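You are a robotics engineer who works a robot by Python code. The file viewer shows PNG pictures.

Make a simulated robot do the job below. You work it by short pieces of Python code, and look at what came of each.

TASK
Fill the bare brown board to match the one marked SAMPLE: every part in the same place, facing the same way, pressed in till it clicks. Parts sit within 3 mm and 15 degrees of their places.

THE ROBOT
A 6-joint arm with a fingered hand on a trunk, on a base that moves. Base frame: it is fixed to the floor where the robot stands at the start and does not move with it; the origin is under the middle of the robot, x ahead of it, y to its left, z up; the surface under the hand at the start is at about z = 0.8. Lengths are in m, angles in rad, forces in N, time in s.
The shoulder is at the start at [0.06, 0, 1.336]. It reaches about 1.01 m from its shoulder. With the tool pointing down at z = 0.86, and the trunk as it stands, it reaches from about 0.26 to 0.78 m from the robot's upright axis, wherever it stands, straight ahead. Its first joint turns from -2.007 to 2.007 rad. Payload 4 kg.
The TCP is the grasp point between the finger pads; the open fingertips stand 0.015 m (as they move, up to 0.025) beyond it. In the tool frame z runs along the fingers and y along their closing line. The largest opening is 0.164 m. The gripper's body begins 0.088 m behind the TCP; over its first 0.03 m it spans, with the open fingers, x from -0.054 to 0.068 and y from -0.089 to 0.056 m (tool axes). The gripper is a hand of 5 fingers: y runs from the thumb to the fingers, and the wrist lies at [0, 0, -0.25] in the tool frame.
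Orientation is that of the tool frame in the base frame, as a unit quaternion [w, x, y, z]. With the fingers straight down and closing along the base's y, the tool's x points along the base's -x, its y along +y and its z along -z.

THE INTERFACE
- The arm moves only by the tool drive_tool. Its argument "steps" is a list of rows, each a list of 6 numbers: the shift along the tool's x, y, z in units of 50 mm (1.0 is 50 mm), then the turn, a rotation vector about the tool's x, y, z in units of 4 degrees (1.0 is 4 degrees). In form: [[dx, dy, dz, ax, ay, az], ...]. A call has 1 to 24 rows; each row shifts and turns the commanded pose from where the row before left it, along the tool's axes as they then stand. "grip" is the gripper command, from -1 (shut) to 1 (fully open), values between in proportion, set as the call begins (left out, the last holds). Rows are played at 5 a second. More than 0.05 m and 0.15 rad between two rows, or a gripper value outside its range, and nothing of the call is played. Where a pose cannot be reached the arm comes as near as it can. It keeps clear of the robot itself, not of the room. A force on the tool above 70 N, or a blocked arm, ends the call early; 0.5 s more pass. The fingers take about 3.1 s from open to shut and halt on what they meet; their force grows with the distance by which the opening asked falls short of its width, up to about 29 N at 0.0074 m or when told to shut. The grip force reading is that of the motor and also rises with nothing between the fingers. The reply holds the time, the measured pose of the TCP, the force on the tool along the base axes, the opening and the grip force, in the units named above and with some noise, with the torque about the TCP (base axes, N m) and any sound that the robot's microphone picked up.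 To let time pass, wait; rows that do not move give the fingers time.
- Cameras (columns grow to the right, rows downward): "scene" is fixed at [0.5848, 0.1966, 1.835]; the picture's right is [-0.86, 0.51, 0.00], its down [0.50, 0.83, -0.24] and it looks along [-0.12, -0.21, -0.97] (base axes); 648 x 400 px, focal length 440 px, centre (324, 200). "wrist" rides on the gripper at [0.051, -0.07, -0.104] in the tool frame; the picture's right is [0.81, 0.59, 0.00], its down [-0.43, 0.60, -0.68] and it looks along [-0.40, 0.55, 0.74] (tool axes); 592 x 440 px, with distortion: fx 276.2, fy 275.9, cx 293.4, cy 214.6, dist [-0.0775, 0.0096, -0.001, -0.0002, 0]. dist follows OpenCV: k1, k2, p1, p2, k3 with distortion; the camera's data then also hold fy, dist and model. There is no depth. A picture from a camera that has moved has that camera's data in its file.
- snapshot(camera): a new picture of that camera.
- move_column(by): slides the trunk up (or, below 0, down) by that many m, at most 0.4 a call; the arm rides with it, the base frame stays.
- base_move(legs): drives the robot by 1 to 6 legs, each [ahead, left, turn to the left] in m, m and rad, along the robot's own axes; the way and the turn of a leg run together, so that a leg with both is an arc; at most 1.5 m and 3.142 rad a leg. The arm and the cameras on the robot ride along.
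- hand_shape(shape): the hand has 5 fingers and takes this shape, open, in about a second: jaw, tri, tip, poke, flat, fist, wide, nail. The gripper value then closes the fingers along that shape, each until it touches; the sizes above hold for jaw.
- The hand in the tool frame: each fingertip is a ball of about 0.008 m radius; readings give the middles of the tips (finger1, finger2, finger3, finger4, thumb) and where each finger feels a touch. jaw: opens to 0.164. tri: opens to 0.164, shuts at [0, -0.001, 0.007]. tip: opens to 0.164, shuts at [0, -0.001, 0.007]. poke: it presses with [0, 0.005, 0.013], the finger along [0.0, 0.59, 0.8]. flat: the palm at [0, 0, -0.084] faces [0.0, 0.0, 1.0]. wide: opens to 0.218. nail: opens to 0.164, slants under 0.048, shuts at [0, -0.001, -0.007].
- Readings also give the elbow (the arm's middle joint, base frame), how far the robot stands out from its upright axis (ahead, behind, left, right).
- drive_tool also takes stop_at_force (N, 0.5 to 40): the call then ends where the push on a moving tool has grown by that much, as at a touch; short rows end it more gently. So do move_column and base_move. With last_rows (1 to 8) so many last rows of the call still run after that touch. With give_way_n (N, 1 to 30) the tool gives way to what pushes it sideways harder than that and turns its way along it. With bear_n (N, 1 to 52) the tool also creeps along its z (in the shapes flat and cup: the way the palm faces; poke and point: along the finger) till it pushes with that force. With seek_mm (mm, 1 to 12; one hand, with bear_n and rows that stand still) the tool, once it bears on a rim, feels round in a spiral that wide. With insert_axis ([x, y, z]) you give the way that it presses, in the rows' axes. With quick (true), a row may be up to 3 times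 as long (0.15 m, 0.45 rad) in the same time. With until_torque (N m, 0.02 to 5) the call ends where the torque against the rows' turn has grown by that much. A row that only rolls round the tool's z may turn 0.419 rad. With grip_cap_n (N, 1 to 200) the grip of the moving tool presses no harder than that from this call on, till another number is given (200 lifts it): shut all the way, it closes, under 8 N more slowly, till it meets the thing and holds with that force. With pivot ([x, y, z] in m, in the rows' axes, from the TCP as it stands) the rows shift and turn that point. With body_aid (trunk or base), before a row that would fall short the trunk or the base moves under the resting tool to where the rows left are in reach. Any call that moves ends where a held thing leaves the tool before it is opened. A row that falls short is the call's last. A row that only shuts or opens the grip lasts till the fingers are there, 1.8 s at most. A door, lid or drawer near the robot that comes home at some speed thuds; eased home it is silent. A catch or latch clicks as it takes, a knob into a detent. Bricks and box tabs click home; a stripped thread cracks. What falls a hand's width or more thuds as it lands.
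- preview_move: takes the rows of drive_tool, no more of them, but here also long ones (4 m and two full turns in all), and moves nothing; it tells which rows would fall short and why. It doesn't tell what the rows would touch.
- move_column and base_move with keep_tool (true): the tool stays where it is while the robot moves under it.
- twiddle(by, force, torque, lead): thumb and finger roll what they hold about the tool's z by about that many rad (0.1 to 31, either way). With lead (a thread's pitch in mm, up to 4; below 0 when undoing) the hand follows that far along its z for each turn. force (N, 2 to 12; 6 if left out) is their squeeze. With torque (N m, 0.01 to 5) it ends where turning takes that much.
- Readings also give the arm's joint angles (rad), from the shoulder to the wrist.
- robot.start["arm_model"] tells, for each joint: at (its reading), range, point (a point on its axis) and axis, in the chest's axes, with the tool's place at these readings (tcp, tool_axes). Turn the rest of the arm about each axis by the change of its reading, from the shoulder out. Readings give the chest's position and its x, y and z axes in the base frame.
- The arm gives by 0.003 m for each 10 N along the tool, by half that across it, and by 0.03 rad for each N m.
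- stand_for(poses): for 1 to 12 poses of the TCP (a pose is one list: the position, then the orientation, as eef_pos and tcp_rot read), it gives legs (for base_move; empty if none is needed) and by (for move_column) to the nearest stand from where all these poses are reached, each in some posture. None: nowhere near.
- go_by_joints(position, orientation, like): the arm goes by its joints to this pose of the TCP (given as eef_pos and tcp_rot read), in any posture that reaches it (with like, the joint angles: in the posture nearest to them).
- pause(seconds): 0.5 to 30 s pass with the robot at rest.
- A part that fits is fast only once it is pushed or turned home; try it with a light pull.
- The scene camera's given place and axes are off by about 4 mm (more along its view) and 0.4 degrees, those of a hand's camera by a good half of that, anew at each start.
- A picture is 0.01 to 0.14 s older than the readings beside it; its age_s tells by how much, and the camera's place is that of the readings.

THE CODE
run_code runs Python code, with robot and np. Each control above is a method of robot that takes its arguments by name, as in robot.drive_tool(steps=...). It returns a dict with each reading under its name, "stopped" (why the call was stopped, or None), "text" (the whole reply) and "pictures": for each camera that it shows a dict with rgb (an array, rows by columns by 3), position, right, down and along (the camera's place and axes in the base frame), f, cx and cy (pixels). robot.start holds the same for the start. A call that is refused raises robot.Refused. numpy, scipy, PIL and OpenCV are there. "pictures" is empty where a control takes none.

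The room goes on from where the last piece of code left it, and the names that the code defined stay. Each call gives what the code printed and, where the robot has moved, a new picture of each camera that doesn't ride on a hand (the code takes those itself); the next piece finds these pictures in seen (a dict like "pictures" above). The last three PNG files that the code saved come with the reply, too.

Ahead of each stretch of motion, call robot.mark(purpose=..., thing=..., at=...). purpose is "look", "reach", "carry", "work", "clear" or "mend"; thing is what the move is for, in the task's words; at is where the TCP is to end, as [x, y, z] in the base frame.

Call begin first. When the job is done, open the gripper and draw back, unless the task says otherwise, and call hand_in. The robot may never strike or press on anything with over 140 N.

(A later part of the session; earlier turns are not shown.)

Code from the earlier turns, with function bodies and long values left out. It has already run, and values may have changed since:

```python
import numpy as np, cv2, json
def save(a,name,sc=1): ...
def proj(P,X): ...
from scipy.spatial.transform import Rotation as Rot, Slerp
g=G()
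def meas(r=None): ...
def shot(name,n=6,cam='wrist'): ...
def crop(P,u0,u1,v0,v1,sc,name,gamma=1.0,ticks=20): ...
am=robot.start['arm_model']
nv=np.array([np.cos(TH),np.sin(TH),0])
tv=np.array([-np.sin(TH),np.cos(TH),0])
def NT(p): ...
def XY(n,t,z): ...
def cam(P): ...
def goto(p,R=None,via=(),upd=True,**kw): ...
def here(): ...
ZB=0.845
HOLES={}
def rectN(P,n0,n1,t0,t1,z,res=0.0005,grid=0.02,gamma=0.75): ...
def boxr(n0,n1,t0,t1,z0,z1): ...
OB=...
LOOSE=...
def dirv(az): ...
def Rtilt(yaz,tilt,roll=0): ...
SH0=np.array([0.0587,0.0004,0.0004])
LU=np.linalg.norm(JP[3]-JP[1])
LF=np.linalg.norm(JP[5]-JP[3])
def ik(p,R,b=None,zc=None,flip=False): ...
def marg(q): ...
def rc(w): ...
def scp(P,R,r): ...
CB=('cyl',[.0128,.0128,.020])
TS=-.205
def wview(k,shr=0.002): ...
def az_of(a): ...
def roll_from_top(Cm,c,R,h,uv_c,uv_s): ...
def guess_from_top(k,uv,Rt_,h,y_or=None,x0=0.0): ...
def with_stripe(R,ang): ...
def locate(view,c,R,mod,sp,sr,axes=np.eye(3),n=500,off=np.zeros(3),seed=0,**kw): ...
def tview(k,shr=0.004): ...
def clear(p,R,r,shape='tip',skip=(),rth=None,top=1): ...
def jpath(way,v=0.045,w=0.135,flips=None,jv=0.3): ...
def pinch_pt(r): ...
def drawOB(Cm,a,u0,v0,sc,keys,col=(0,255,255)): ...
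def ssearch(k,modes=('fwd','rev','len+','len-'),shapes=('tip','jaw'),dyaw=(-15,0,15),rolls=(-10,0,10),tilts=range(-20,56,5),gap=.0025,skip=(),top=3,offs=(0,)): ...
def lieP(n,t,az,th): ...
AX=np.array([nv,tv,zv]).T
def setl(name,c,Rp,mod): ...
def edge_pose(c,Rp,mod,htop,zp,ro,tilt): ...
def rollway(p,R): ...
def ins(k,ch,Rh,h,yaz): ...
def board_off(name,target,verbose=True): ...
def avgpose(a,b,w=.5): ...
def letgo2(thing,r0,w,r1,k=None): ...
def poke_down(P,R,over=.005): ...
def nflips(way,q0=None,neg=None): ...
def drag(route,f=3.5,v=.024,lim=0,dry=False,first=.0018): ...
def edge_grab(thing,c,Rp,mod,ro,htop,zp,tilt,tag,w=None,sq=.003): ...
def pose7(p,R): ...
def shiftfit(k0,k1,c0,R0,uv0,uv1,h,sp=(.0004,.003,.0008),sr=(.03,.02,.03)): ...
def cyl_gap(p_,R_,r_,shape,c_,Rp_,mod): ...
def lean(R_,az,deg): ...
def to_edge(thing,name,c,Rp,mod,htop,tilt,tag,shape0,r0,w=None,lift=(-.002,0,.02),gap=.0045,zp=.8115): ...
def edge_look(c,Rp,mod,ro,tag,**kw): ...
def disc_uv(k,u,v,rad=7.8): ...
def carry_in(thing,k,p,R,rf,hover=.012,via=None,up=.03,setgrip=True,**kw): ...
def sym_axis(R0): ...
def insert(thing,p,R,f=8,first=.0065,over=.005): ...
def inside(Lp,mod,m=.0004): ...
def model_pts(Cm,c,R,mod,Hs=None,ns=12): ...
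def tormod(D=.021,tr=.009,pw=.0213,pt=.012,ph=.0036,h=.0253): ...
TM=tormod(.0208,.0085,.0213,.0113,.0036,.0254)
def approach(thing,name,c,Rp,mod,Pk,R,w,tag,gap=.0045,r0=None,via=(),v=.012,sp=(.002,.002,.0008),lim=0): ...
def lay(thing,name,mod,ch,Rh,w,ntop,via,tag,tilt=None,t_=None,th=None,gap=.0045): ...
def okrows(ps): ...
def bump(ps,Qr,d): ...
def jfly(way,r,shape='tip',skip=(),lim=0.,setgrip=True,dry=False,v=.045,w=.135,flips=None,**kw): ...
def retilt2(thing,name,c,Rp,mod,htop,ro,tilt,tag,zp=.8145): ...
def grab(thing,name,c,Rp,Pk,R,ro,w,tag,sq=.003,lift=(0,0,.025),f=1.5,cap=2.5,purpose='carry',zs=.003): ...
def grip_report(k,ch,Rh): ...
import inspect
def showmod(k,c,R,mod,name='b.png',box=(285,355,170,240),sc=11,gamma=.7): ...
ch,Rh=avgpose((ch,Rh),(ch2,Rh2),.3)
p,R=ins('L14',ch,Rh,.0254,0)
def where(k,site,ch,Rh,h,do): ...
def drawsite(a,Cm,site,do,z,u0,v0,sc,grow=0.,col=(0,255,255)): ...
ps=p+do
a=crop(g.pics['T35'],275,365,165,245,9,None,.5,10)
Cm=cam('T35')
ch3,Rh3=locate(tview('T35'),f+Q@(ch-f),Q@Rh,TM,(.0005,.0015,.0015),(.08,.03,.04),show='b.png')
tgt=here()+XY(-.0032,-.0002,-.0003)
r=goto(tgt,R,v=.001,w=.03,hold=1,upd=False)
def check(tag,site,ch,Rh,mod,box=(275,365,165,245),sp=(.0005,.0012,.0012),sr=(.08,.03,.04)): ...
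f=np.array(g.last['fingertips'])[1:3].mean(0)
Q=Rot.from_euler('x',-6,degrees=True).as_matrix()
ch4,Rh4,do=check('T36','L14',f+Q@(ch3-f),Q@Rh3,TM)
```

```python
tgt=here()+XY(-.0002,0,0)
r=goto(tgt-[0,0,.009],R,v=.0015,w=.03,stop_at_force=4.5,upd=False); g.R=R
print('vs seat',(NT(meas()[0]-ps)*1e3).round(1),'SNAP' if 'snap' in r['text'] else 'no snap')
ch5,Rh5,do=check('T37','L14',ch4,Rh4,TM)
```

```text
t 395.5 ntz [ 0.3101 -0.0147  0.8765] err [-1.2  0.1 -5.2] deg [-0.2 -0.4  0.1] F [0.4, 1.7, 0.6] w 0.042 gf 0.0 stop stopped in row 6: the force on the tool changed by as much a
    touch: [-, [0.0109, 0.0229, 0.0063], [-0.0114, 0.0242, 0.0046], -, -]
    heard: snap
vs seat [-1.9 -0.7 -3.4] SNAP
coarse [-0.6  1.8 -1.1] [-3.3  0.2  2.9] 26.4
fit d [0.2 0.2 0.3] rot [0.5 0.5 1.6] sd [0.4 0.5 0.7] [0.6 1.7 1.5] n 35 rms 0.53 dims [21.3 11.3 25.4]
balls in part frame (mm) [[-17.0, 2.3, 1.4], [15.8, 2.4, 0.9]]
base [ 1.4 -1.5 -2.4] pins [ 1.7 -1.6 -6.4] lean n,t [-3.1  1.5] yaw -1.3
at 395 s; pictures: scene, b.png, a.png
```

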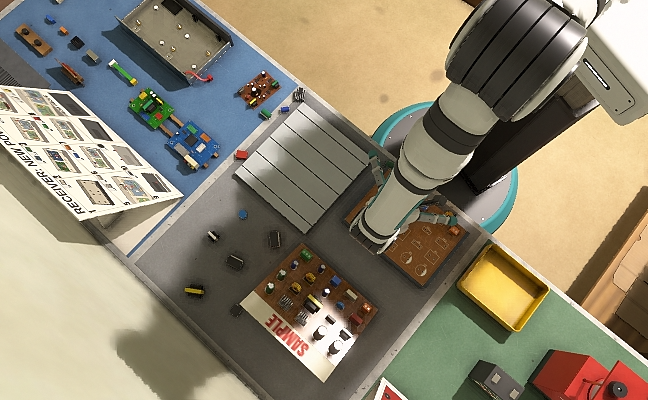

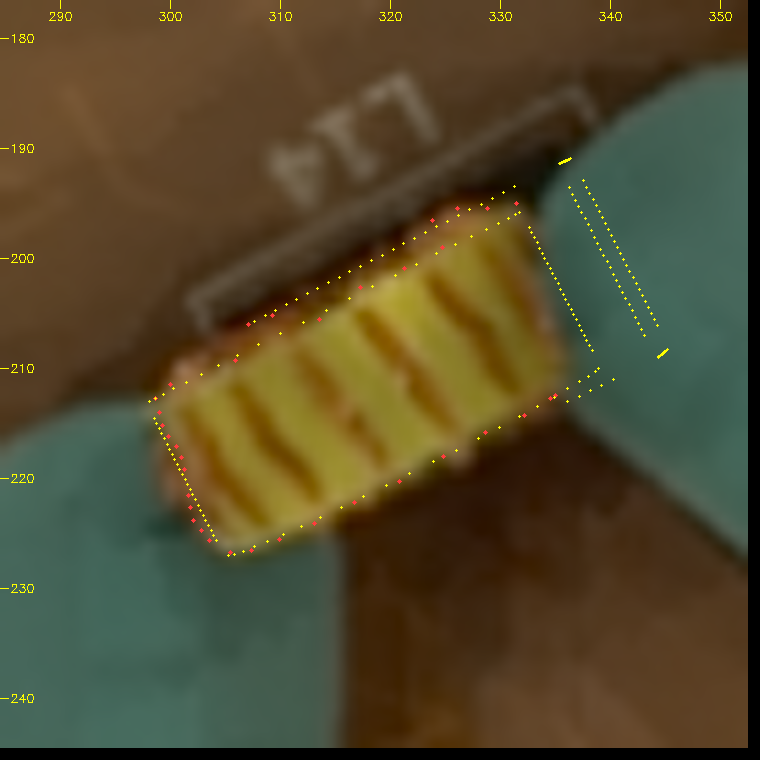

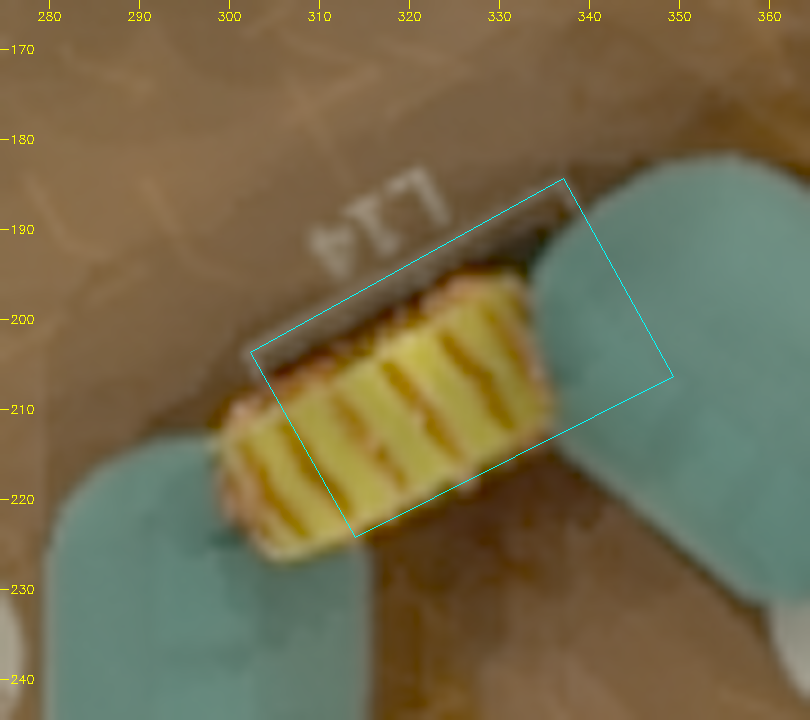

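```python
ro=rc(.0213+.009)
r=letgo2('toroid',g.rl,.0213,ro,'L14')
P2=shot('T38',4); save(crop(P2,250,400,150,270,6,None,.7,10),'a.png')
print(LOOSE)
```

```text
t 396.6 ntz [ 0.307  -0.0148  0.8783] err [-1.  -0.4  0.3] deg [-0.2 -0.4  0.1] F [2.5, 1.9, -1.4] w 0.0459 gf 0.1 stop 
    mean force: [2.1, 1.26, -1.19]
    touch: [-, [0.0104, 0.0255, 0.0048], [-0.0109, 0.0256, 0.0051], -, -]
t 397.6 ntz [ 0.3059 -0.0135  0.8807] err [-0.6  1.   1.3] deg [-0.1 -0.2  0. ] F [0.2, 0.6, -0.1] w 0.0501 gf 0.0 stop 
    mean force: [0.06, 0.51, -0.23]
    touch: [-, [0.0128, 0.0263, 0.0062], -, -, -]
t 398.3 ntz [ 0.3045 -0.0141  0.8814] err [-0.7  0.3  1.2] deg [-0.1 -0.2  0. ] F [-0.3, 0.2, -1.0] w 0.0627 gf 0.0 stop 
    mean force: [-0.42, 0.13, 0.39]
x [22.5 23.3] want 23.2 free no pop
{'red': ('C11', 0.4605, -0.3865, -146), 'hsR': ('Q4', 0.247, -0.386, -146), 'blR': ('C19', 0.302, -0.388, -48), 'grR': ('C10', 0.342, -0.415, 90), 'disc': ('V12', 0.569, -0.283, 55), 'bk1': ('C2', 0.565, -0.183, -138), 'bk2': ('C1', 0.664, -0.216, -72), 'blF': ('C19', 0.6512, -0.3427, 90.9), 'rect': ('D7', 0.742, -0.137, 100), 'orange': ('J16', 0.461, -0.072, -24), 'blC': ('C13', 0.491, -0.03, -40), 'cream': ('F17', 0.502, 0.016, 173), 'torB': ('L9', 0.441, -0.034, -85), 'grF': ('C5', 0.245, -0.089, -70), 'hsF': ('Q3', 0.245, -0.016, -103), 'torF': ('L14', 0.2492, 0.0925, 103)}
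at 398 s; pictures: scene, a.png
```

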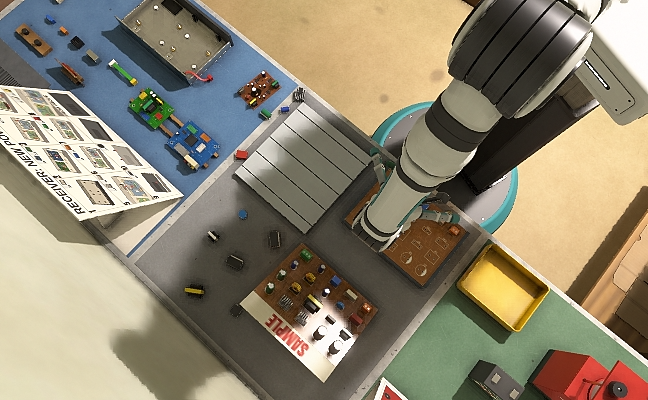

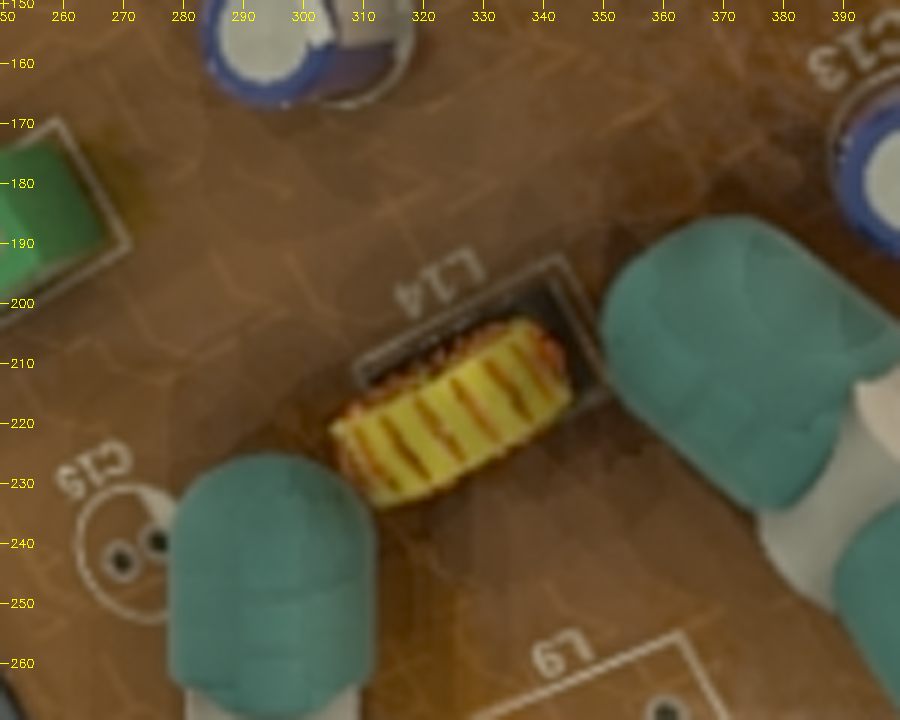

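```python
P=shot('S40',12,'scene'); Cs=cam('S40')
a=rectN(Cs,.21,.50,-.47,-.33,.807,res=.0003,grid=.02); save(a,'a.png')
print([k for k in g.pics.keys()])
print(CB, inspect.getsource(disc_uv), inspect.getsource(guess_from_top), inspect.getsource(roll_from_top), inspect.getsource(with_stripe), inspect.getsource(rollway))
```

```text
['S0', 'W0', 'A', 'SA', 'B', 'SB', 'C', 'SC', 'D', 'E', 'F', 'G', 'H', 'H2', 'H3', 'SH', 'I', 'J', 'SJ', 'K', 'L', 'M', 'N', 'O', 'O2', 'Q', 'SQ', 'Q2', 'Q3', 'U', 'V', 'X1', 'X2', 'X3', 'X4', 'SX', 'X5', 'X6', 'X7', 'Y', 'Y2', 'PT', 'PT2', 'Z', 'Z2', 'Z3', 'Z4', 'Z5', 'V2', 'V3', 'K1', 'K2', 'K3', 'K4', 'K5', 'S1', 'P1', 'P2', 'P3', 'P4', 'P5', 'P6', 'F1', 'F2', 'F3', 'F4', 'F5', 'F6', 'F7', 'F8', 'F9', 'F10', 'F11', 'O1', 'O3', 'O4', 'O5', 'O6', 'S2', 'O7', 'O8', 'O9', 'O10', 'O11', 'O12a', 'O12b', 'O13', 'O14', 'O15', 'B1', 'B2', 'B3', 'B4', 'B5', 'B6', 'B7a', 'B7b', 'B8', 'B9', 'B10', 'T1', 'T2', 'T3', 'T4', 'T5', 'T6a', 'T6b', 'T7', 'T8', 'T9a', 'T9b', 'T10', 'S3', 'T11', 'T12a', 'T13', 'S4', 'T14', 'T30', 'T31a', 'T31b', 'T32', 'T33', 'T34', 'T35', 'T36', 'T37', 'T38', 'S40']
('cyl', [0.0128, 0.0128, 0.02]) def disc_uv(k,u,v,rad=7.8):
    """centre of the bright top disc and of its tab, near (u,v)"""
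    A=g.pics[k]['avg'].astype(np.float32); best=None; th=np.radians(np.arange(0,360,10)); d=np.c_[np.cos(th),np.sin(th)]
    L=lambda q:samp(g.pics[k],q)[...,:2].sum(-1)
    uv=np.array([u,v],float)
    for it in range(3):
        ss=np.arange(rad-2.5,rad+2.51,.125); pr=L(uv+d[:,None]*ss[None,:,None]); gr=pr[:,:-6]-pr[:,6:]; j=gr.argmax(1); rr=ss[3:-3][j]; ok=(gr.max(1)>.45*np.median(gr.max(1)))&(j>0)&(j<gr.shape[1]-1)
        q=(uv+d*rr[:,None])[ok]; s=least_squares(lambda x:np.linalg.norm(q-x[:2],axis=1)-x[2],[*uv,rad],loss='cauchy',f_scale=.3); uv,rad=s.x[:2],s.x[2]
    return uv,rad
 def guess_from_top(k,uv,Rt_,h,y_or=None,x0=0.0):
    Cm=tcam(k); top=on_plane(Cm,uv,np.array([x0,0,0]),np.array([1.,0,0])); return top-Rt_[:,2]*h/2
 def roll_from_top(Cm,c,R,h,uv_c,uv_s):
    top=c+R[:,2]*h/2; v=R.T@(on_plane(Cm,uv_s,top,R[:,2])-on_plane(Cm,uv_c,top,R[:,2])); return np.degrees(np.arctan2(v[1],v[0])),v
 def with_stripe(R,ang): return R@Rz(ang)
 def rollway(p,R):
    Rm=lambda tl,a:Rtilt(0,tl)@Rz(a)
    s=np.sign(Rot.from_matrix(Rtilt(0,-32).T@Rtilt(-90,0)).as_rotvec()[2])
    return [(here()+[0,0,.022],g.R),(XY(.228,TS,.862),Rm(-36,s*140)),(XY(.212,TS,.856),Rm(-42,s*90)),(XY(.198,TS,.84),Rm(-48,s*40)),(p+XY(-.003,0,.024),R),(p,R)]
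at 398 s; pictures: a.png
```

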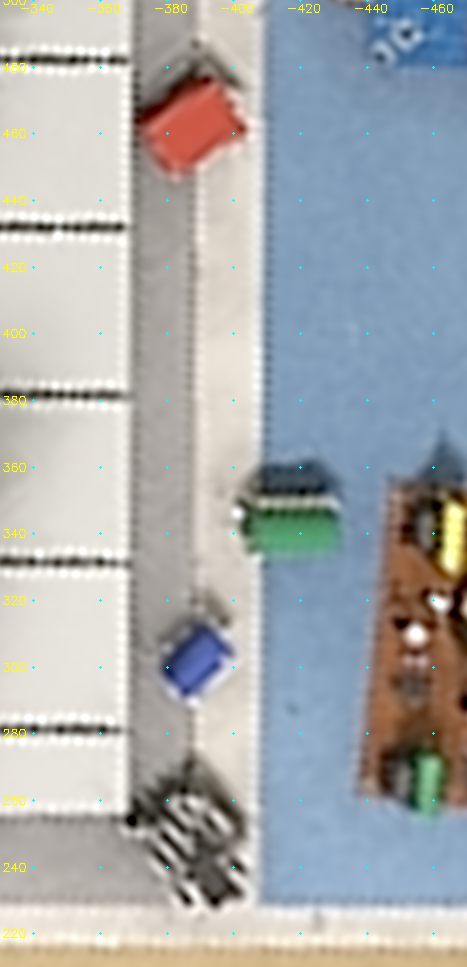

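```python
def gallery(X,rad=.022,nmax=12,sz=300,keys=None,gamma=.6,name='a.png'):
    L=[]
    for k,P in g.pics.items():
        if keys and k not in keys: continue
        if 'dist' not in P or 'r' not in P: continue
        try: Cm=cam(k)
        except Exception: continue
        d=X-Cm['position']; z=d@Cm['along']
        if z<.05 or z/np.linalg.norm(d)<.55: continue
        u,v=proj(Cm,X)
        if not(15<u<577 and 15<v<400): continue
        Hs=wview(k,0)[1]; dn=d/np.linalg.norm(d); q=Hs[:,:3]-Cm['position']; s=q@dn; occ=((np.linalg.norm(q-s[:,None]*dn,axis=1)<Hs[:,3])&(s<np.linalg.norm(d))).any()
        if not occ: L.append((np.linalg.norm(d),k,u,v,z))
    L.sort(); ims=[]
    for d,k,u,v,z in L[:nmax]:
        hw=rad*276/z; M=np.array([[2*hw/sz,0,u-hw],[0,2*hw/sz,v-hw]]); im=cv2.warpAffine(g.pics[k]['avg'].astype(np.float32),M,(sz,sz),flags=cv2.INTER_CUBIC|cv2.WARP_INVERSE_MAP)
        im=(255*(np.clip(im,0,255)/255)**gamma).astype(np.uint8).copy(); Cm=cam(k)
        for vec,col,s in((nv,(255,0,0),'n'),(tv,(0,255,0),'t')):
            e=(proj(Cm,X+vec*.008)-[u,v])*sz/(2*hw); cv2.arrowedLine(im,(50,sz-50),tuple((np.array([50,sz-50])+e*.8).astype(int).tolist()),col,1)
        cv2.putText(im,'%s %.2f'%(k,d),(4,14),0,.5,(255,255,0),1); ims.append(im)
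    while len(ims)%4: ims.append(np.zeros((sz,sz,3),np.uint8))
    save(np.vstack([np.hstack(ims[i:i+4]) for i in range(0,len(ims),4)]),name)
gallery(XY(.302,-.388,.806))
```

```text
Traceback (most recent call last):
  File "code216", line 23, in <module>
    gallery(XY(.302,-.388,.806))
    ~~~~~~~^^^^^^^^^^^^^^^^^^^^^
  File "code216", line 12, in gallery
    Hs=wview(k,0)[1]; dn=d/np.linalg.norm(d); q=Hs[:,:3]-Cm['position']; s=q@dn; occ=((np.linalg.norm(q-s[:,None]*dn,axis=1)<Hs[:,3])&(s<np.linalg.norm(d))).any()
       ~~~~~^^^^^
  File "code58", line 3, in wview
    n_=nomcam(g.pics[k]); Hs=tips_model(g.pics[k]); Hs[:,3]-=shr; Hs[:,:3]=n_['pt']+Hs[:,:3]@n_['Rt'].T; return (cam(k),Hs)
                             ~~~~~~~~~~^^^^^^^^^^^
  File "code44", line 66, in tips_model
    T=np.array(P['r']['fingertips']); F=[]
               ~~~~~~^^^^^^^^^^^^^^
KeyError: 'fingertips'
at 398 s; pictures: none, as the robot has not moved
```

```python
def gallery(X,rad=.022,nmax=12,sz=300,keys=None,gamma=.6,name='a.png'):
    L=[]
    for k,P in g.pics.items():
        if keys and k not in keys: continue
        if 'dist' not in P or 'r' not in P: continue
        try: Cm=cam(k)
        except Exception: continue
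        d=X-Cm['position']; z=d@Cm['along']
        if z<.05 or z/np.linalg.norm(d)<.55: continue
        u,v=proj(Cm,X)
        if not(15<u<577 and 15<v<380): continue
        occ=False
        if 'fingertips' in P['r']:
            Hs=wview(k,0)[1]; dn=d/np.linalg.norm(d); q=Hs[:,:3]-Cm['position']; s=q@dn; occ=((np.linalg.norm(q-s[:,None]*dn,axis=1)<Hs[:,3])&(s<np.linalg.norm(d))).any()
        if not occ: L.append((np.linalg.norm(d),k,u,v,z))
    L.sort(); ims=[]
    for d,k,u,v,z in L[:nmax]:
        hw=rad*276/z; M=np.array([[2*hw/sz,0,u-hw],[0,2*hw/sz,v-hw]]); im=cv2.warpAffine(g.pics[k]['avg'].astype(np.float32),M,(sz,sz),flags=cv2.INTER_CUBIC|cv2.WARP_INVERSE_MAP)
        im=(255*(np.clip(im,0,255)/255)**gamma).astype(np.uint8).copy(); Cm=cam(k)
        for vec,col,s in((nv,(255,0,0),'n'),(tv,(0,255,0),'t')):
            e=(proj(Cm,X+vec*.008)-[u,v])*sz/(2*hw); cv2.arrowedLine(im,(50,sz-50),tuple((np.array([50,sz-50])+e*.8).astype(int).tolist()),col,1)
        cv2.putText(im,'%s %.2f'%(k,d),(4,14),0,.5,(255,255,0),1); ims.append(im)
    while len(ims)%4: ims.append(np.zeros((sz,sz,3),np.uint8))
    save(np.vstack([np.hstack(ims[i:i+4]) for i in range(0,len(ims),4)]),name)
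gallery(XY(.302,-.388,.806))
```

```text
at 398 s; pictures: a.png
```

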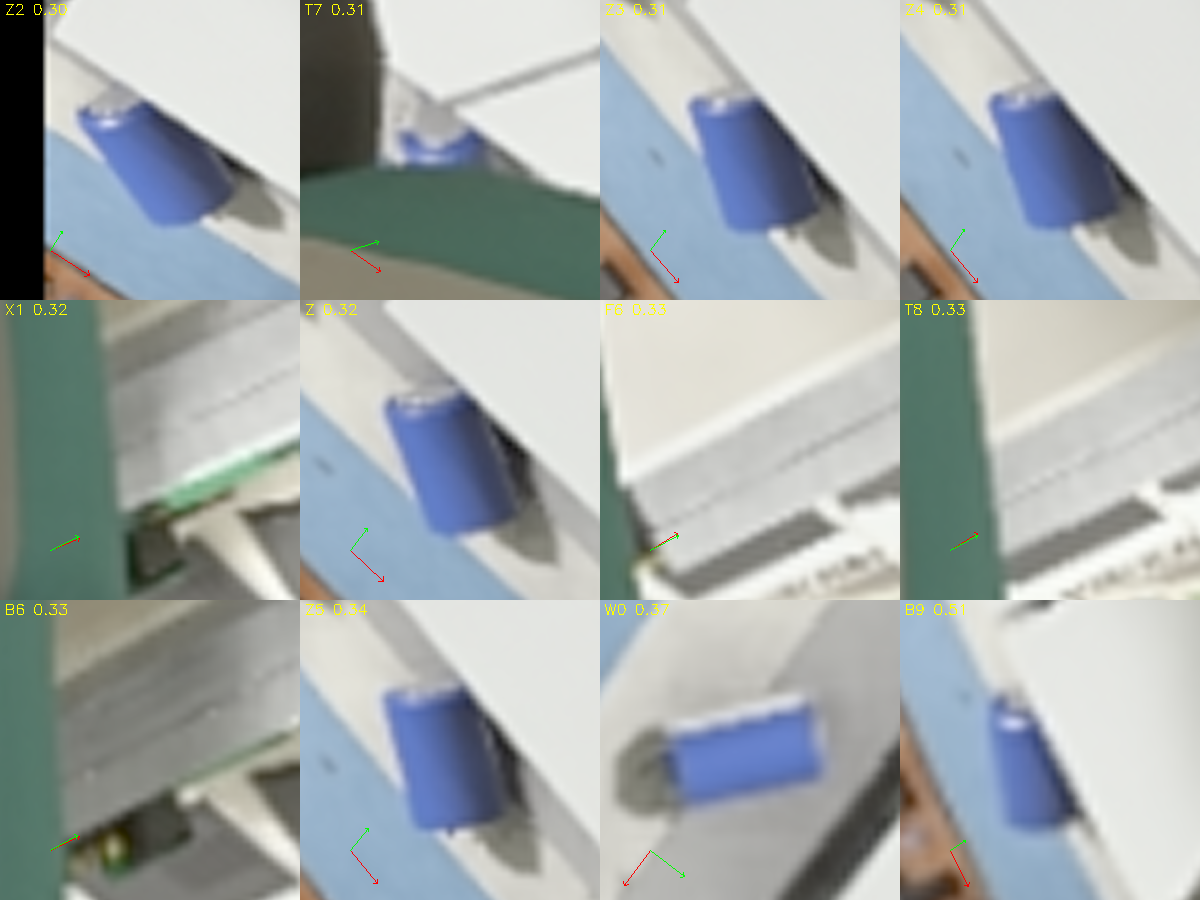

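```python
def instest(k,w,hp,yaz,tilts=(20,25,30,35),gap=.003):
    for tl in tilts:
        R=Rtilt(yaz,tl); P_=XY(HOLES[k][0],HOLES[k][1],ZB+hp); o=[]
        for r_ in(rc(w)-.003,rc(w+2*gap)): o.append(clear(scp(P_,R,r_),R,r_,top=2))
        p_=scp(P_,R,r_); print(k,yaz,tl,o,[round(marg(ik(p_,R,flip=f)),2) for f in(False,True)],[ik(p_,R,flip=f).round(2).tolist() for f in(False,True)])
instest('C15',.0128,.0125,180)
LOOSE['blR']=('C15',.302,-.388,-48)
ssearch('blR',modes=('fwd','rev'),shapes=('tip',),top=5)
```

```text
C15 180 20 [[(5.4, 'bJ20', 'f3'), (5.5, 'holder', 'f2')], [(3.4, 'bL14', 'f3'), (5.5, 'holder', 'f2')]] [np.float64(-0.06), np.float64(-0.14)] [[-0.1, 1.2, 0.0, 2.15, -0.14, -0.55, 3.06], [-0.1, 1.2, 0.0, 2.15, 3.01, 0.55, -0.08]]
C15 180 25 [[(3.2, 'bJ20', 'f3'), (5.5, 'holder', 'f2')], [(3.6, 'bL14', 'f3'), (5.5, 'holder', 'f2')]] [np.float64(-0.05), np.float64(-0.13)] [[-0.08, 1.23, 0.0, 2.18, -0.15, -0.7, 3.05], [-0.08, 1.23, 0.0, 2.18, 2.99, 0.7, -0.09]]
C15 180 30 [[(1.4, 'bJ20', 'f3'), (5.5, 'holder', 'f2')], [(3.8, 'bL14', 'f3'), (5.4, 'bJ20', 'f3')]] [np.float64(-0.04), np.float64(-0.12)] [[-0.06, 1.27, 0.0, 2.2, -0.16, -0.84, 3.04], [-0.06, 1.27, 0.0, 2.2, 2.98, 0.84, -0.1]]
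C15 180 35 [[(0.3, 'bJ20', 'f3'), (5.5, 'holder', 'f2')], [(4.0, 'bL14', 'f3'), (4.3, 'bC19', 'f3')]] [np.float64(-0.02), np.float64(-0.1)] [[-0.04, 1.31, 0.0, 2.21, -0.18, -0.98, 3.02], [-0.04, 1.31, 0.0, 2.21, 2.96, 0.98, -0.12]]
blR fwd tip [(0, 0, 15, 0, (1.8, 'plate', 'f2')), (0, 0, 20, 0, (1.8, 'plate', 'f2')), (0, 0, 25, 0, (1.8, 'plate', 'f2')), (0, 0, 30, 0, (1.8, 'plate', 'f2')), (0, 10, 15, 0, (2.8, 'table', 'f3'))]
blR rev tip [(-15, 0, 5, 0, (0.7, 'lgrR', 'th')), (-15, 0, 10, 0, (0.2, 'plate', 'f3')), (-15, -10, 10, 0, (1.1, 'lhsR', 'f2')), (-15, -10, 5, 0, (0.8, 'lgrR', 'th')), (0, -10, 20, 0, (-0.0, 'lhsR', 'f2'))]
at 398 s; pictures: none, as the robot has not moved
```

```python
am=robot.start['arm_model']; print([ (j['range']) for j in (am['joints'] if isinstance(am,dict) and 'joints' in am else am)] if True else 0)
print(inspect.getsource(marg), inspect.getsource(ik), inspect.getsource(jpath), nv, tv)
for k in('C15','Q4','Q3','C2','C1'):
    for yz in(160,170,180,190,200):
        R=Rtilt(yz,28); p_=scp(XY(HOLES[k][0],HOLES[k][1],ZB+.015),R,.024); print(k,yz,[ik(p_,R,flip=f).round(2).tolist()[4:] for f in(False,True)],[round(marg(ik(p_,R,flip=f)),2) for f in(False,True)])
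```

```text
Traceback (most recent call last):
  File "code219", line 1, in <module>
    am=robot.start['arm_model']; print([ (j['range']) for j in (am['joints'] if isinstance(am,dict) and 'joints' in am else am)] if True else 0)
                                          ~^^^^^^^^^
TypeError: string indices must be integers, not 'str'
at 398 s; pictures: none, as the robot has not moved
```

```python
print(str(am)[:1500])
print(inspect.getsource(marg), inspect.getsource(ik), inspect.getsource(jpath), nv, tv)
for k in('C15','Q4','Q3','C2','C1'):
    for yz in(160,170,180,190,200):
        R=Rtilt(yz,28); p_=scp(XY(HOLES[k][0],HOLES[k][1],ZB+.015),R,.024); print(k,yz,[ik(p_,R,flip=f).round(2).tolist()[4:] for f in(False,True)],[round(marg(ik(p_,R,flip=f)),2) for f in(False,True)])
```

```text
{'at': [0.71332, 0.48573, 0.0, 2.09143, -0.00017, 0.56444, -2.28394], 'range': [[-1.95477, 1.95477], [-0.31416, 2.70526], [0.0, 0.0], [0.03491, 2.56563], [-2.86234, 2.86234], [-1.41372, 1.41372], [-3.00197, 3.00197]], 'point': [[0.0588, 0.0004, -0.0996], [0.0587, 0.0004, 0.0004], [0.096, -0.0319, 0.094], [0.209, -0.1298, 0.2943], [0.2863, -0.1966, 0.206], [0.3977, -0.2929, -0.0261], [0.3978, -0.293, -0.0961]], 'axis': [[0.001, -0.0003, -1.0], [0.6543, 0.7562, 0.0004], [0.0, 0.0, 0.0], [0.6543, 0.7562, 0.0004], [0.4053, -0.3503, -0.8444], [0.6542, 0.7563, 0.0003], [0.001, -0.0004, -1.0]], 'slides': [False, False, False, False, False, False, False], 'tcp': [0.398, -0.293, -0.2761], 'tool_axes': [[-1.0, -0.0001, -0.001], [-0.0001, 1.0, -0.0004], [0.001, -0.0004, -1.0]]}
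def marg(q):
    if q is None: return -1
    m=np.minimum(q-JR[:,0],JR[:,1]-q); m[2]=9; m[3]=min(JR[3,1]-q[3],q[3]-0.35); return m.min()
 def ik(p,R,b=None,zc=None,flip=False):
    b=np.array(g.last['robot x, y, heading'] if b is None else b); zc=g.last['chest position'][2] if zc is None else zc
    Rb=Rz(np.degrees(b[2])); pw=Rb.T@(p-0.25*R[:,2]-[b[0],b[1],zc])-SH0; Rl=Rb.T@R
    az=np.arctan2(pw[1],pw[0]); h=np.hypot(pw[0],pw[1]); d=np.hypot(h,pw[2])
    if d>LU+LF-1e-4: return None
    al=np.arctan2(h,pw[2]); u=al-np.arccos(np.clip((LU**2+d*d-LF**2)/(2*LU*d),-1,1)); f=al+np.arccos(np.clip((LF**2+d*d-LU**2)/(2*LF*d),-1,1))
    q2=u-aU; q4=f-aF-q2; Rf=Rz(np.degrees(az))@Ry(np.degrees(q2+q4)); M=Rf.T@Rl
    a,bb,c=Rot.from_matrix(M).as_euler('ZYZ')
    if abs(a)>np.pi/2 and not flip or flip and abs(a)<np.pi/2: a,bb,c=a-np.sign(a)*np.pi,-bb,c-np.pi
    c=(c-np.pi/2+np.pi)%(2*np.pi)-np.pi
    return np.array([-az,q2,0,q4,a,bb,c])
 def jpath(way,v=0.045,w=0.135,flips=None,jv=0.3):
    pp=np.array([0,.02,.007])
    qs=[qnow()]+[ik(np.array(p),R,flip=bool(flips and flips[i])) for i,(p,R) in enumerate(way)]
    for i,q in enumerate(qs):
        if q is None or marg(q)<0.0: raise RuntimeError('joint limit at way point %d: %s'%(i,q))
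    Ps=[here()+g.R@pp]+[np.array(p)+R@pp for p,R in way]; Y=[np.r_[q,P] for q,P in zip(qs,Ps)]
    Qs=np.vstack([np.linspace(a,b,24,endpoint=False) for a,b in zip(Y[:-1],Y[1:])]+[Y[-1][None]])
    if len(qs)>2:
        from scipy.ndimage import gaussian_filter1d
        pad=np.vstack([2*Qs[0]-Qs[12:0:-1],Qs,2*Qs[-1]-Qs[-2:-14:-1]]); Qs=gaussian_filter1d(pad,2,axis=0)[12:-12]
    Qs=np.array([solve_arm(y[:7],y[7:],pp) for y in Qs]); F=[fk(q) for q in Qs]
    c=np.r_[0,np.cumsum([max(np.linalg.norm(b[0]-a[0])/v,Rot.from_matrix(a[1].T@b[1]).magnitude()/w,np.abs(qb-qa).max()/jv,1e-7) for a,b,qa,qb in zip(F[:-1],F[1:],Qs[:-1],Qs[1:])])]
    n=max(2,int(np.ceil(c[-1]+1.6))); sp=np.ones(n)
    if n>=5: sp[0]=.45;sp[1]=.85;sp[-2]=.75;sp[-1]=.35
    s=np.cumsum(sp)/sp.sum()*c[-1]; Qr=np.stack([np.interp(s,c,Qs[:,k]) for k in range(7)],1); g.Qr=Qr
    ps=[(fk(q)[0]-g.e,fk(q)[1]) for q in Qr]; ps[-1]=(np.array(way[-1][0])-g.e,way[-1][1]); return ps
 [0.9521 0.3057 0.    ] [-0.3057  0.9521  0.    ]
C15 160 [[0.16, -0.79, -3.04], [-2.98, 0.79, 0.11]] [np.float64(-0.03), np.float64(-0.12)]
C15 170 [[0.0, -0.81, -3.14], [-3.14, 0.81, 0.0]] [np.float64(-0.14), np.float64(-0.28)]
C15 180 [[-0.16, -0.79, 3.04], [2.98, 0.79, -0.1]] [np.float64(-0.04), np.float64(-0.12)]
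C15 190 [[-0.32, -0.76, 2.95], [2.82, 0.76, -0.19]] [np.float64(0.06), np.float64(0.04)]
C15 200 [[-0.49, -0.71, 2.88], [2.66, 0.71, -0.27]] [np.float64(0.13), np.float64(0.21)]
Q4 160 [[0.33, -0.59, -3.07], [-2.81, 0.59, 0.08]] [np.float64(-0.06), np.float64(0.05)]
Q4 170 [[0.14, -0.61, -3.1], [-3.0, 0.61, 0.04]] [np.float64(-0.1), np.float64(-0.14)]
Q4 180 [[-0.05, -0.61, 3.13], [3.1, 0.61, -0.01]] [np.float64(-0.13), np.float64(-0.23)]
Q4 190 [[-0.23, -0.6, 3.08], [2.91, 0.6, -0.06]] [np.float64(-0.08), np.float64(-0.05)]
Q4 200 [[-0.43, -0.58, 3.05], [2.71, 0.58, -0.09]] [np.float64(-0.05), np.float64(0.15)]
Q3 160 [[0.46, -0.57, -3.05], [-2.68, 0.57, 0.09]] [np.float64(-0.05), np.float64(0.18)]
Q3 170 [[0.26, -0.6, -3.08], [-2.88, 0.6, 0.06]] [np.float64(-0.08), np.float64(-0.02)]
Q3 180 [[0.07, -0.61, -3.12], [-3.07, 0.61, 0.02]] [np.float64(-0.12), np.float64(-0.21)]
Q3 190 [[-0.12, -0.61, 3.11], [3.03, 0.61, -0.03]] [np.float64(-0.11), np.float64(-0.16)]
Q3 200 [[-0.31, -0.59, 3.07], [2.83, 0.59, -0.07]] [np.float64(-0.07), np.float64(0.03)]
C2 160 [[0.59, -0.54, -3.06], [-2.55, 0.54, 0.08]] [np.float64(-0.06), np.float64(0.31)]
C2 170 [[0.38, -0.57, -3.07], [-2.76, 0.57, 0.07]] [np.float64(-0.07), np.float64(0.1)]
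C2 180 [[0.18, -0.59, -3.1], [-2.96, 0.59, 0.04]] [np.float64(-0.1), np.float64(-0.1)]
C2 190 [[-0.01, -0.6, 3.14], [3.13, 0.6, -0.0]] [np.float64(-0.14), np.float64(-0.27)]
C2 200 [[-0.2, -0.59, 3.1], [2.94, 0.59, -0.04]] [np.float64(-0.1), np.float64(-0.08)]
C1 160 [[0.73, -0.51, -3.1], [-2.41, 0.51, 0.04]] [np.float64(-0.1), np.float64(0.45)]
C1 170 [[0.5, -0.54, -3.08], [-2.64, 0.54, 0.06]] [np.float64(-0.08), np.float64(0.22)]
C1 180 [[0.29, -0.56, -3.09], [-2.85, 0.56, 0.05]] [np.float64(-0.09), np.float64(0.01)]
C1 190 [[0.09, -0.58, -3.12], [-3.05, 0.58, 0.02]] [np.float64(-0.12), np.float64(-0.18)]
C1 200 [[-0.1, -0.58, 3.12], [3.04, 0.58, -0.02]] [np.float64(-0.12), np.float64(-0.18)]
at 398 s; pictures: none, as the robot has not moved
```

```python
print(g.last['robot x, y, heading'],g.last['chest position'],LU,LF,SH0)
def bt(t,n=-.091): return np.r_[XY(n,t,0)[:2],g.last['robot x, y, heading'][2]]
def sitepose(k,yz,tl,hp=.015,r=.026): R=Rtilt(yz,tl); return scp(XY(HOLES[k][0],HOLES[k][1],ZB+hp),R,r),R
def pickpose(n,t,yz,tl,r=.028): R=Rtilt(yz,tl); return scp(XY(n,t,.809),R,r),R
tests={'C15':sitepose('C15',180,25),'Q4':sitepose('Q4',180,28,.022),'Q3':sitepose('Q3',180,28,.022),'C5':sitepose('C5',0,30),'L9':sitepose('L9',0,28),'blR':pickpose(.302,-.388,-48,15),'grR':pickpose(.342,-.415,90,10),'edge':pickpose(.22,TS,0,-60),'lay':pickpose(.22,TS,0,10)}
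for t_ in(.10,.13,.16,.19):
    print('base t',t_)
    for k,(p_,R_) in tests.items():
        qs=[ik(p_,R_,b=bt(t_),flip=f) for f in(False,True)]; print('  ',k,[(None if q is None else (q[[0,3,4,5,6]].round(2).tolist(),round(float(marg(q)),2))) for q in qs])
```

```text
[-0.0921, -0.0112, 0.002] [-0.089, -0.0139, 1.4182] 0.35485115189329736 0.40603627916726853 [0.0587 0.0004 0.0004]
base t 0.1
   C15 [([0.19, 2.12, -0.36, -0.62, 2.98], 0.02), ([0.19, 2.12, 2.79, 0.62, -0.16], 0.08)]
   Q4 [([-0.01, 2.02, -0.26, -0.57, 3.1], -0.1), ([-0.01, 2.02, 2.89, 0.57, -0.04], -0.02)]
   Q3 [([-0.15, 2.05, -0.13, -0.59, 3.11], -0.11), ([-0.15, 2.05, 3.01, 0.59, -0.03], -0.15)]
   C5 [([-0.05, 1.29, -0.16, 0.97, -0.14], 0.45), ([-0.05, 1.29, 2.98, -0.97, 3.0], -0.12)]
   L9 [([-0.1, 1.52, -0.14, 0.79, -0.09], 0.62), ([-0.1, 1.52, 3.0, -0.79, 3.05], -0.14)]
   blR [([0.63, 0.89, -0.03, 0.9, -0.08], 0.51), ([0.63, 0.89, 3.11, -0.9, 3.06], -0.25)]
   grR [([0.59, 1.0, -0.25, 0.45, -2.25], 0.65), ([0.59, 1.0, 2.89, -0.45, 0.89], -0.03)]
   edge [([1.19, 1.63, -1.37, -1.08, -0.26], 0.34), ([1.19, 1.63, 1.77, 1.08, 2.88], 0.12)]
   lay [([0.49, 1.8, -0.72, 0.19, -0.08], 0.76), ([0.49, 1.8, 2.42, -0.19, 3.06], -0.06)]
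base t 0.13
   C15 [([0.27, 2.09, -0.44, -0.57, 2.98], 0.02), ([0.27, 2.09, 2.7, 0.57, -0.16], 0.16)]
   Q4 [([0.07, 2.0, -0.34, -0.54, 3.1], -0.1), ([0.07, 2.0, 2.8, 0.54, -0.04], 0.06)]
   Q3 [([-0.06, 2.03, -0.21, -0.58, 3.1], -0.1), ([-0.06, 2.03, 2.93, 0.58, -0.04], -0.07)]
   C5 [([0.0, 1.25, -0.18, 0.98, -0.17], 0.43), ([0.0, 1.25, 2.96, -0.98, 2.97], -0.09)]
   L9 [([-0.04, 1.5, -0.17, 0.8, -0.12], 0.61), ([-0.04, 1.5, 2.97, -0.8, 3.02], -0.11)]
   blR [([0.66, 0.69, -0.04, 1.01, -0.11], 0.34), ([0.66, 0.69, 3.1, -1.01, 3.04], -0.24)]
   grR [([0.62, 0.85, -0.21, 0.53, -2.33], 0.5), ([0.62, 0.85, 2.94, -0.53, 0.81], -0.07)]
   edge [([1.2, 1.56, -1.42, -1.06, -0.18], 0.35), ([1.2, 1.56, 1.72, 1.06, 2.96], 0.04)]
   lay [([0.54, 1.74, -0.61, 0.23, -0.25], 0.83), ([0.54, 1.74, 2.54, -0.23, 2.89], 0.11)]
base t 0.16
   C15 [([0.34, 2.05, -0.53, -0.53, 3.0], -0.0), ([0.34, 2.05, 2.61, 0.53, -0.14], 0.25)]
   Q4 [([0.14, 1.97, -0.43, -0.51, 3.12], -0.11), ([0.14, 1.97, 2.71, 0.51, -0.02], 0.15)]
   Q3 [([0.02, 2.01, -0.29, -0.56, 3.1], -0.1), ([0.02, 2.01, 2.85, 0.56, -0.04], 0.01)]
   C5 [([0.05, 1.2, -0.21, 1.01, -0.2], 0.41), ([0.05, 1.2, 2.93, -1.01, 2.94], -0.07)]
   L9 [([0.01, 1.46, -0.2, 0.82, -0.15], 0.59), ([0.01, 1.46, 2.94, -0.82, 2.99], -0.07)]
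   blR [([0.69, 0.25, -0.04, 1.23, -0.14], -0.1), ([0.69, 0.25, 3.1, -1.23, 3.01], -0.24)]
   grR [([0.65, 0.63, -0.17, 0.64, -2.4], 0.28), ([0.65, 0.63, 2.97, -0.64, 0.74], -0.11)]
   edge [([1.2, 1.49, -1.46, -1.05, -0.09], 0.36), ([1.2, 1.49, 1.68, 1.05, 3.05], -0.05)]
   lay [([0.59, 1.67, -0.52, 0.28, -0.39], 0.9), ([0.59, 1.67, 2.62, -0.28, 2.75], 0.24)]
base t 0.19
   C15 [([0.41, 2.0, -0.64, -0.49, 3.05], -0.04), ([0.41, 2.0, 2.51, 0.49, -0.09], 0.36)]
   Q4 [([0.21, 1.93, -0.52, -0.48, -3.14], -0.13), ([0.21, 1.93, 2.62, 0.48, 0.01], 0.25)]
   Q3 [([0.1, 1.98, -0.37, -0.53, 3.11], -0.1), ([0.1, 1.98, 2.77, 0.53, -0.04], 0.09)]
   C5 [([0.1, 1.15, -0.23, 1.04, -0.24], 0.38), ([0.1, 1.15, 2.91, -1.04, 2.9], -0.05)]
   L9 [([0.07, 1.42, -0.23, 0.84, -0.18], 0.57), ([0.07, 1.42, 2.91, -0.84, 2.96], -0.05)]
   blR [None, None]
   grR [None, None]
   edge [([1.21, 1.41, -1.51, -1.05, -0.01], 0.37), ([1.21, 1.41, 1.63, 1.05, 3.13], -0.13)]
   lay [([0.63, 1.59, -0.45, 0.33, -0.5], 0.97), ([0.63, 1.59, 2.69, -0.33, 2.64], 0.17)]
at 398 s; pictures: none, as the robot has not moved
```

```python
c,Rp=lieP(.302,-.388,-48,.0128); w=.0128; ro0=ro; ro=rc(w+.008)
R=Rtilt(-48,15); Pk=np.r_[c[:2],.8086]; p=scp(Pk,R,ro)
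robot.mark(purpose='reach',thing='blue capacitor',at=list(p))
way=[(here()+XY(0,0,.03),g.R),(XY(.30,-.16,.925),Rtilt(-18,26)),(p+XY(0,.02,.06),R),(p+[0,0,.022],R)]
r=goto(here()+[0,0,.018],v=.012) if False else None
ps_=jfly(way,ro0,flips=nflips(way),dry=True)
```

```text
clearance 3.1 ('bL14', 'f3') 0 / 11
every row is in reach
fingertips at the last pose, as now bent (base frame): [[0.414, -0.153, 0.863], [0.424, -0.261, 0.83], [0.401, -0.301, 0.83], [0.302, -0.348, 0.865], [0.353, -0.246, 0.848]] 11
at 398 s; pictures: scene
```

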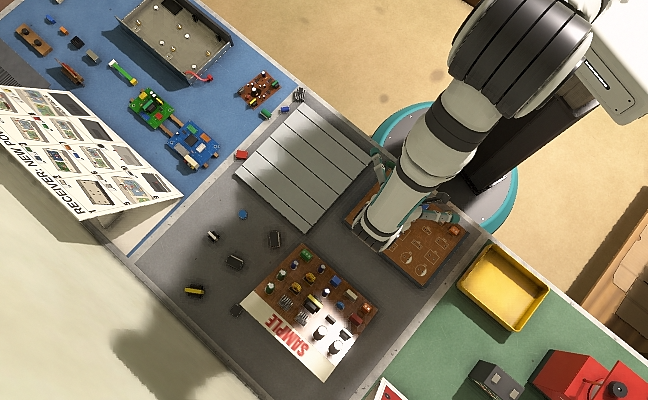

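```python
r=jfly(way[:3],ro0,flips=nflips(way[:3]),setgrip=False)
r=jfly(way[3:],ro,flips=nflips(way[3:]),v=.012,skip=('lblR',))
P=shot('B11',6); c,Rp=locate(wview('B11'),c,Rp,CB,(.003,.003,.0008),(.005,.005,.06),axes=AX,show='b.png'); print(NT(c),az_of(-Rp[:,2]),NT(pinch_pt(ro)),r['fingertips'][1:3])
a=crop(P,230,410,130,290,5,None,.7,10); drawOB(cam('B11'),a,230,130,5,['plate','lhsR','lgrR']); save(a,'a.png')
```

```text
clearance 3.2 ('bL14', 'f3') 0 / 10
t 401.3 ntz [ 0.2874 -0.3511  0.884 ] err [0.5 0.3 2.1] deg [-0.1 -0.1 -0. ] F [0.2, -0.1, 0.8] w 0.0625 gf 0.0 stop 
clearance 11.5 ('plate', 'f2') 5 / 6
t 403.0 ntz [ 0.2869 -0.3722  0.8432] err [ 0.4 -1.  -0.7] deg [-0.1 -0.1 -0. ] F [0.2, -0.4, -0.2] w 0.048 gf 0.0 stop 
coarse [ 1.3 -1.3 -0. ] [ 0.1 -0.   0.6] 25.2
fit d [-0.1  0.   0.4] rot [-0.  -0.   5.2] sd [0.1 0.4 0.8] [0.3 0.3 1.1] n 40 rms 0.46 dims [12.8 12.8 20. ]
[ 0.3032 -0.3893  0.8068] -42.29203432472233 [ 0.3021 -0.3891  0.8299] [[0.0198, 0.0252, 0.0061], [-0.0182, 0.0246, 0.0066]]
at 403 s; pictures: scene, b.png, a.png
```

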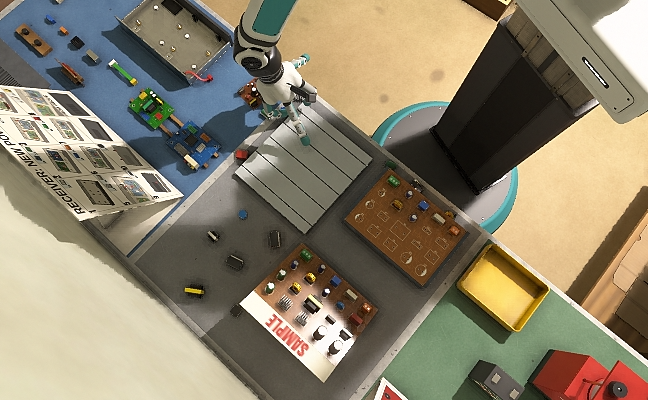

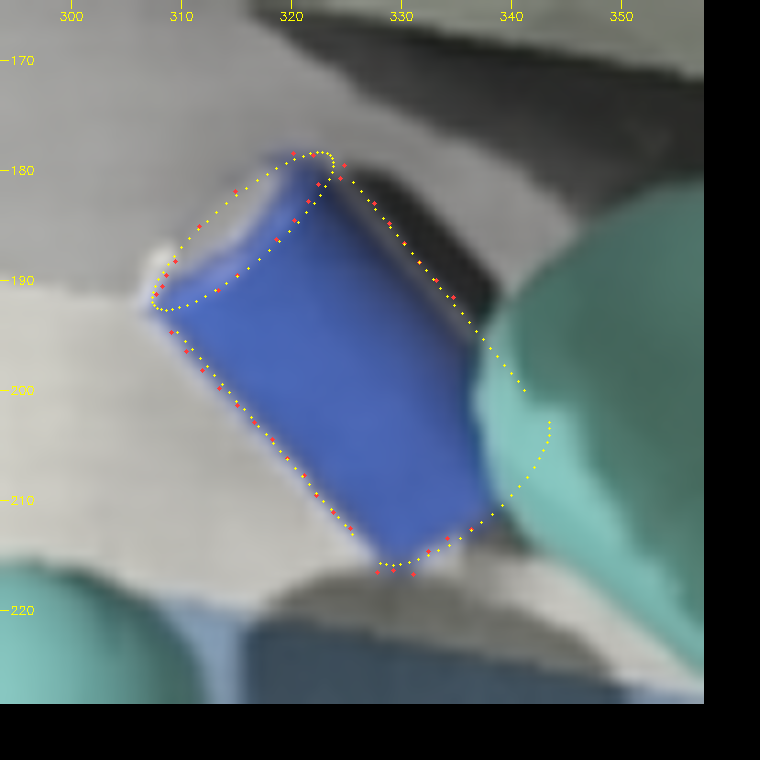

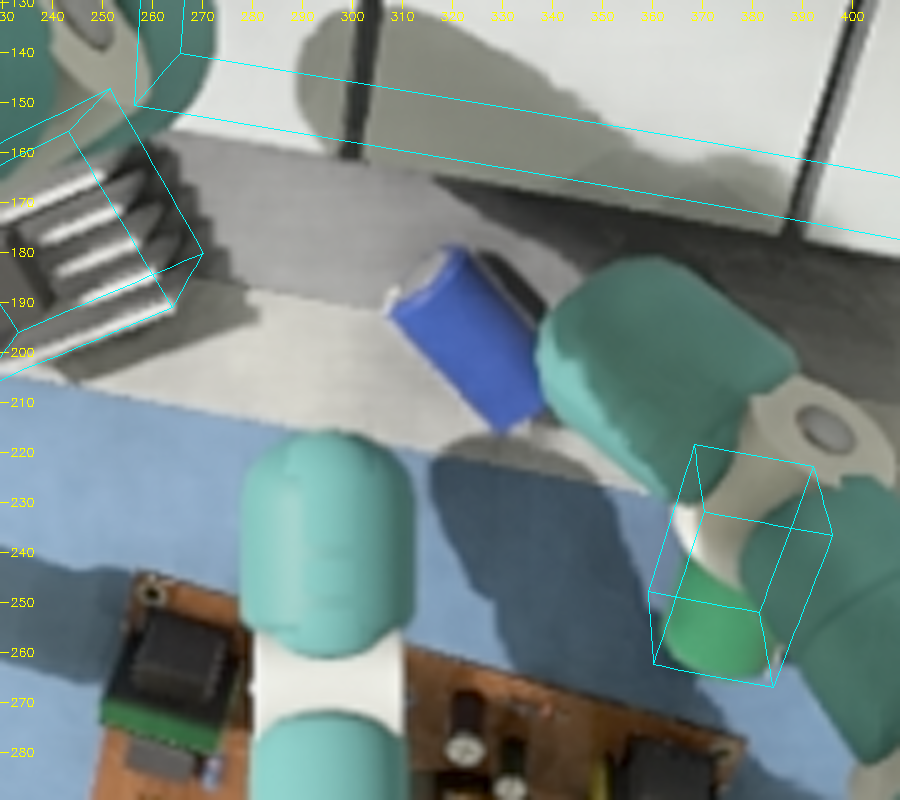

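```python
c0,Rb0,h0=OB['plate']; print(NT(c0),h0)
OB['plate']=boxr(.260,.511,-.367,-.136,.80,.812)
c,Rp=lieP(.3032,-.3893,-43.5,.0128); setl('blR',c,Rp,CB)
R=Rtilt(-44,15); Pk=np.r_[(c+dirv(-43.5)*.001)[:2],.8086]
print(clear(scp(Pk+[0,0,.006],R,ro),R,ro,skip=('lblR',),top=3),clear(scp(Pk,R,rc(w)+.0012),R,rc(w)+.0012,skip=('lblR',),top=3))
robot.mark(purpose='reach',thing='blue capacitor',at=list(scp(Pk,R,rc(w))))
ch,Rh=grab('blue capacitor','blR',c,Rp,Pk,R,ro,w,'B12',zs=.007)
grip_report('B12a',ch,Rh)
```

```text
[ 0.385  -0.2505  0.801 ] [0.126  0.1145 0.011 ]
[(0.1, 'plate', 'f2'), (7.6, 'table', 'f2'), (13.0, 'lgrR', 'f2')] [(1.6, 'plate', 'th'), (1.6, 'table', 'f2'), (8.4, 'lgrR', 'f2')]
t 404.5 ntz [ 0.2882 -0.3748  0.8272] err [ 0.7 -0.3 -1.7] deg [0.1 0.2 0.1] F [0.1, -0.3, 0.9] w 0.048 gf 0.0 stop 
t 405.6 ntz [ 0.2892 -0.3767  0.8287] err [-1.7  0.   1. ] deg [ 0.  0. -0.] F [0.4, 1.0, 0.3] w 0.0392 gf 2.2 stop 
t 407.3 ntz [ 0.2909 -0.3769  0.8235] err [ 1.7  0.4 -5.2] deg [ 0.  0. -0.] F [0.0, 0.2, 2.3] w 0.0337 gf 0.0 stop stopped in row 6: the force on the tool changed by as much a
    touch: [-, -, -, -, [0.0001, -0.0281, 0.0155]]
pinch pt [ 0.3041 -0.3896  0.8114] want [ 0.3039 -0.39    0.8086]
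t 408.4 ntz [ 0.2918 -0.3795  0.8218] err [-1.3 -0.8 -1.1] deg [ 0.   0.2 -0.1] F [-1.7, 0.5, 2.9] w 0.0303 gf 2.3 stop 
    mean force: [-0.87, 0.61, 3.25]
    touch: [-, [0.005, 0.0186, 0.0086], [-0.005, 0.017, 0.009], -, [-0.0004, -0.0231, 0.015]]
t 409.9 ntz [ 0.2938 -0.3784  0.8464] err [ 0.3  0.8 -1.5] deg [ 0.  0. -0.] F [1.4, -0.4, 0.4] w 0.026 gf 0.0 stop 
[[0.0131, 0.0183, 0.0067], [-0.0129, 0.0181, 0.0071]] [-0.0005, -0.0215, 0.0074]
balls in part frame (mm) [[-11.2, 5.8, 1.0], [13.0, 4.8, 0.2]]
at 410 s; pictures: scene, a.png
```

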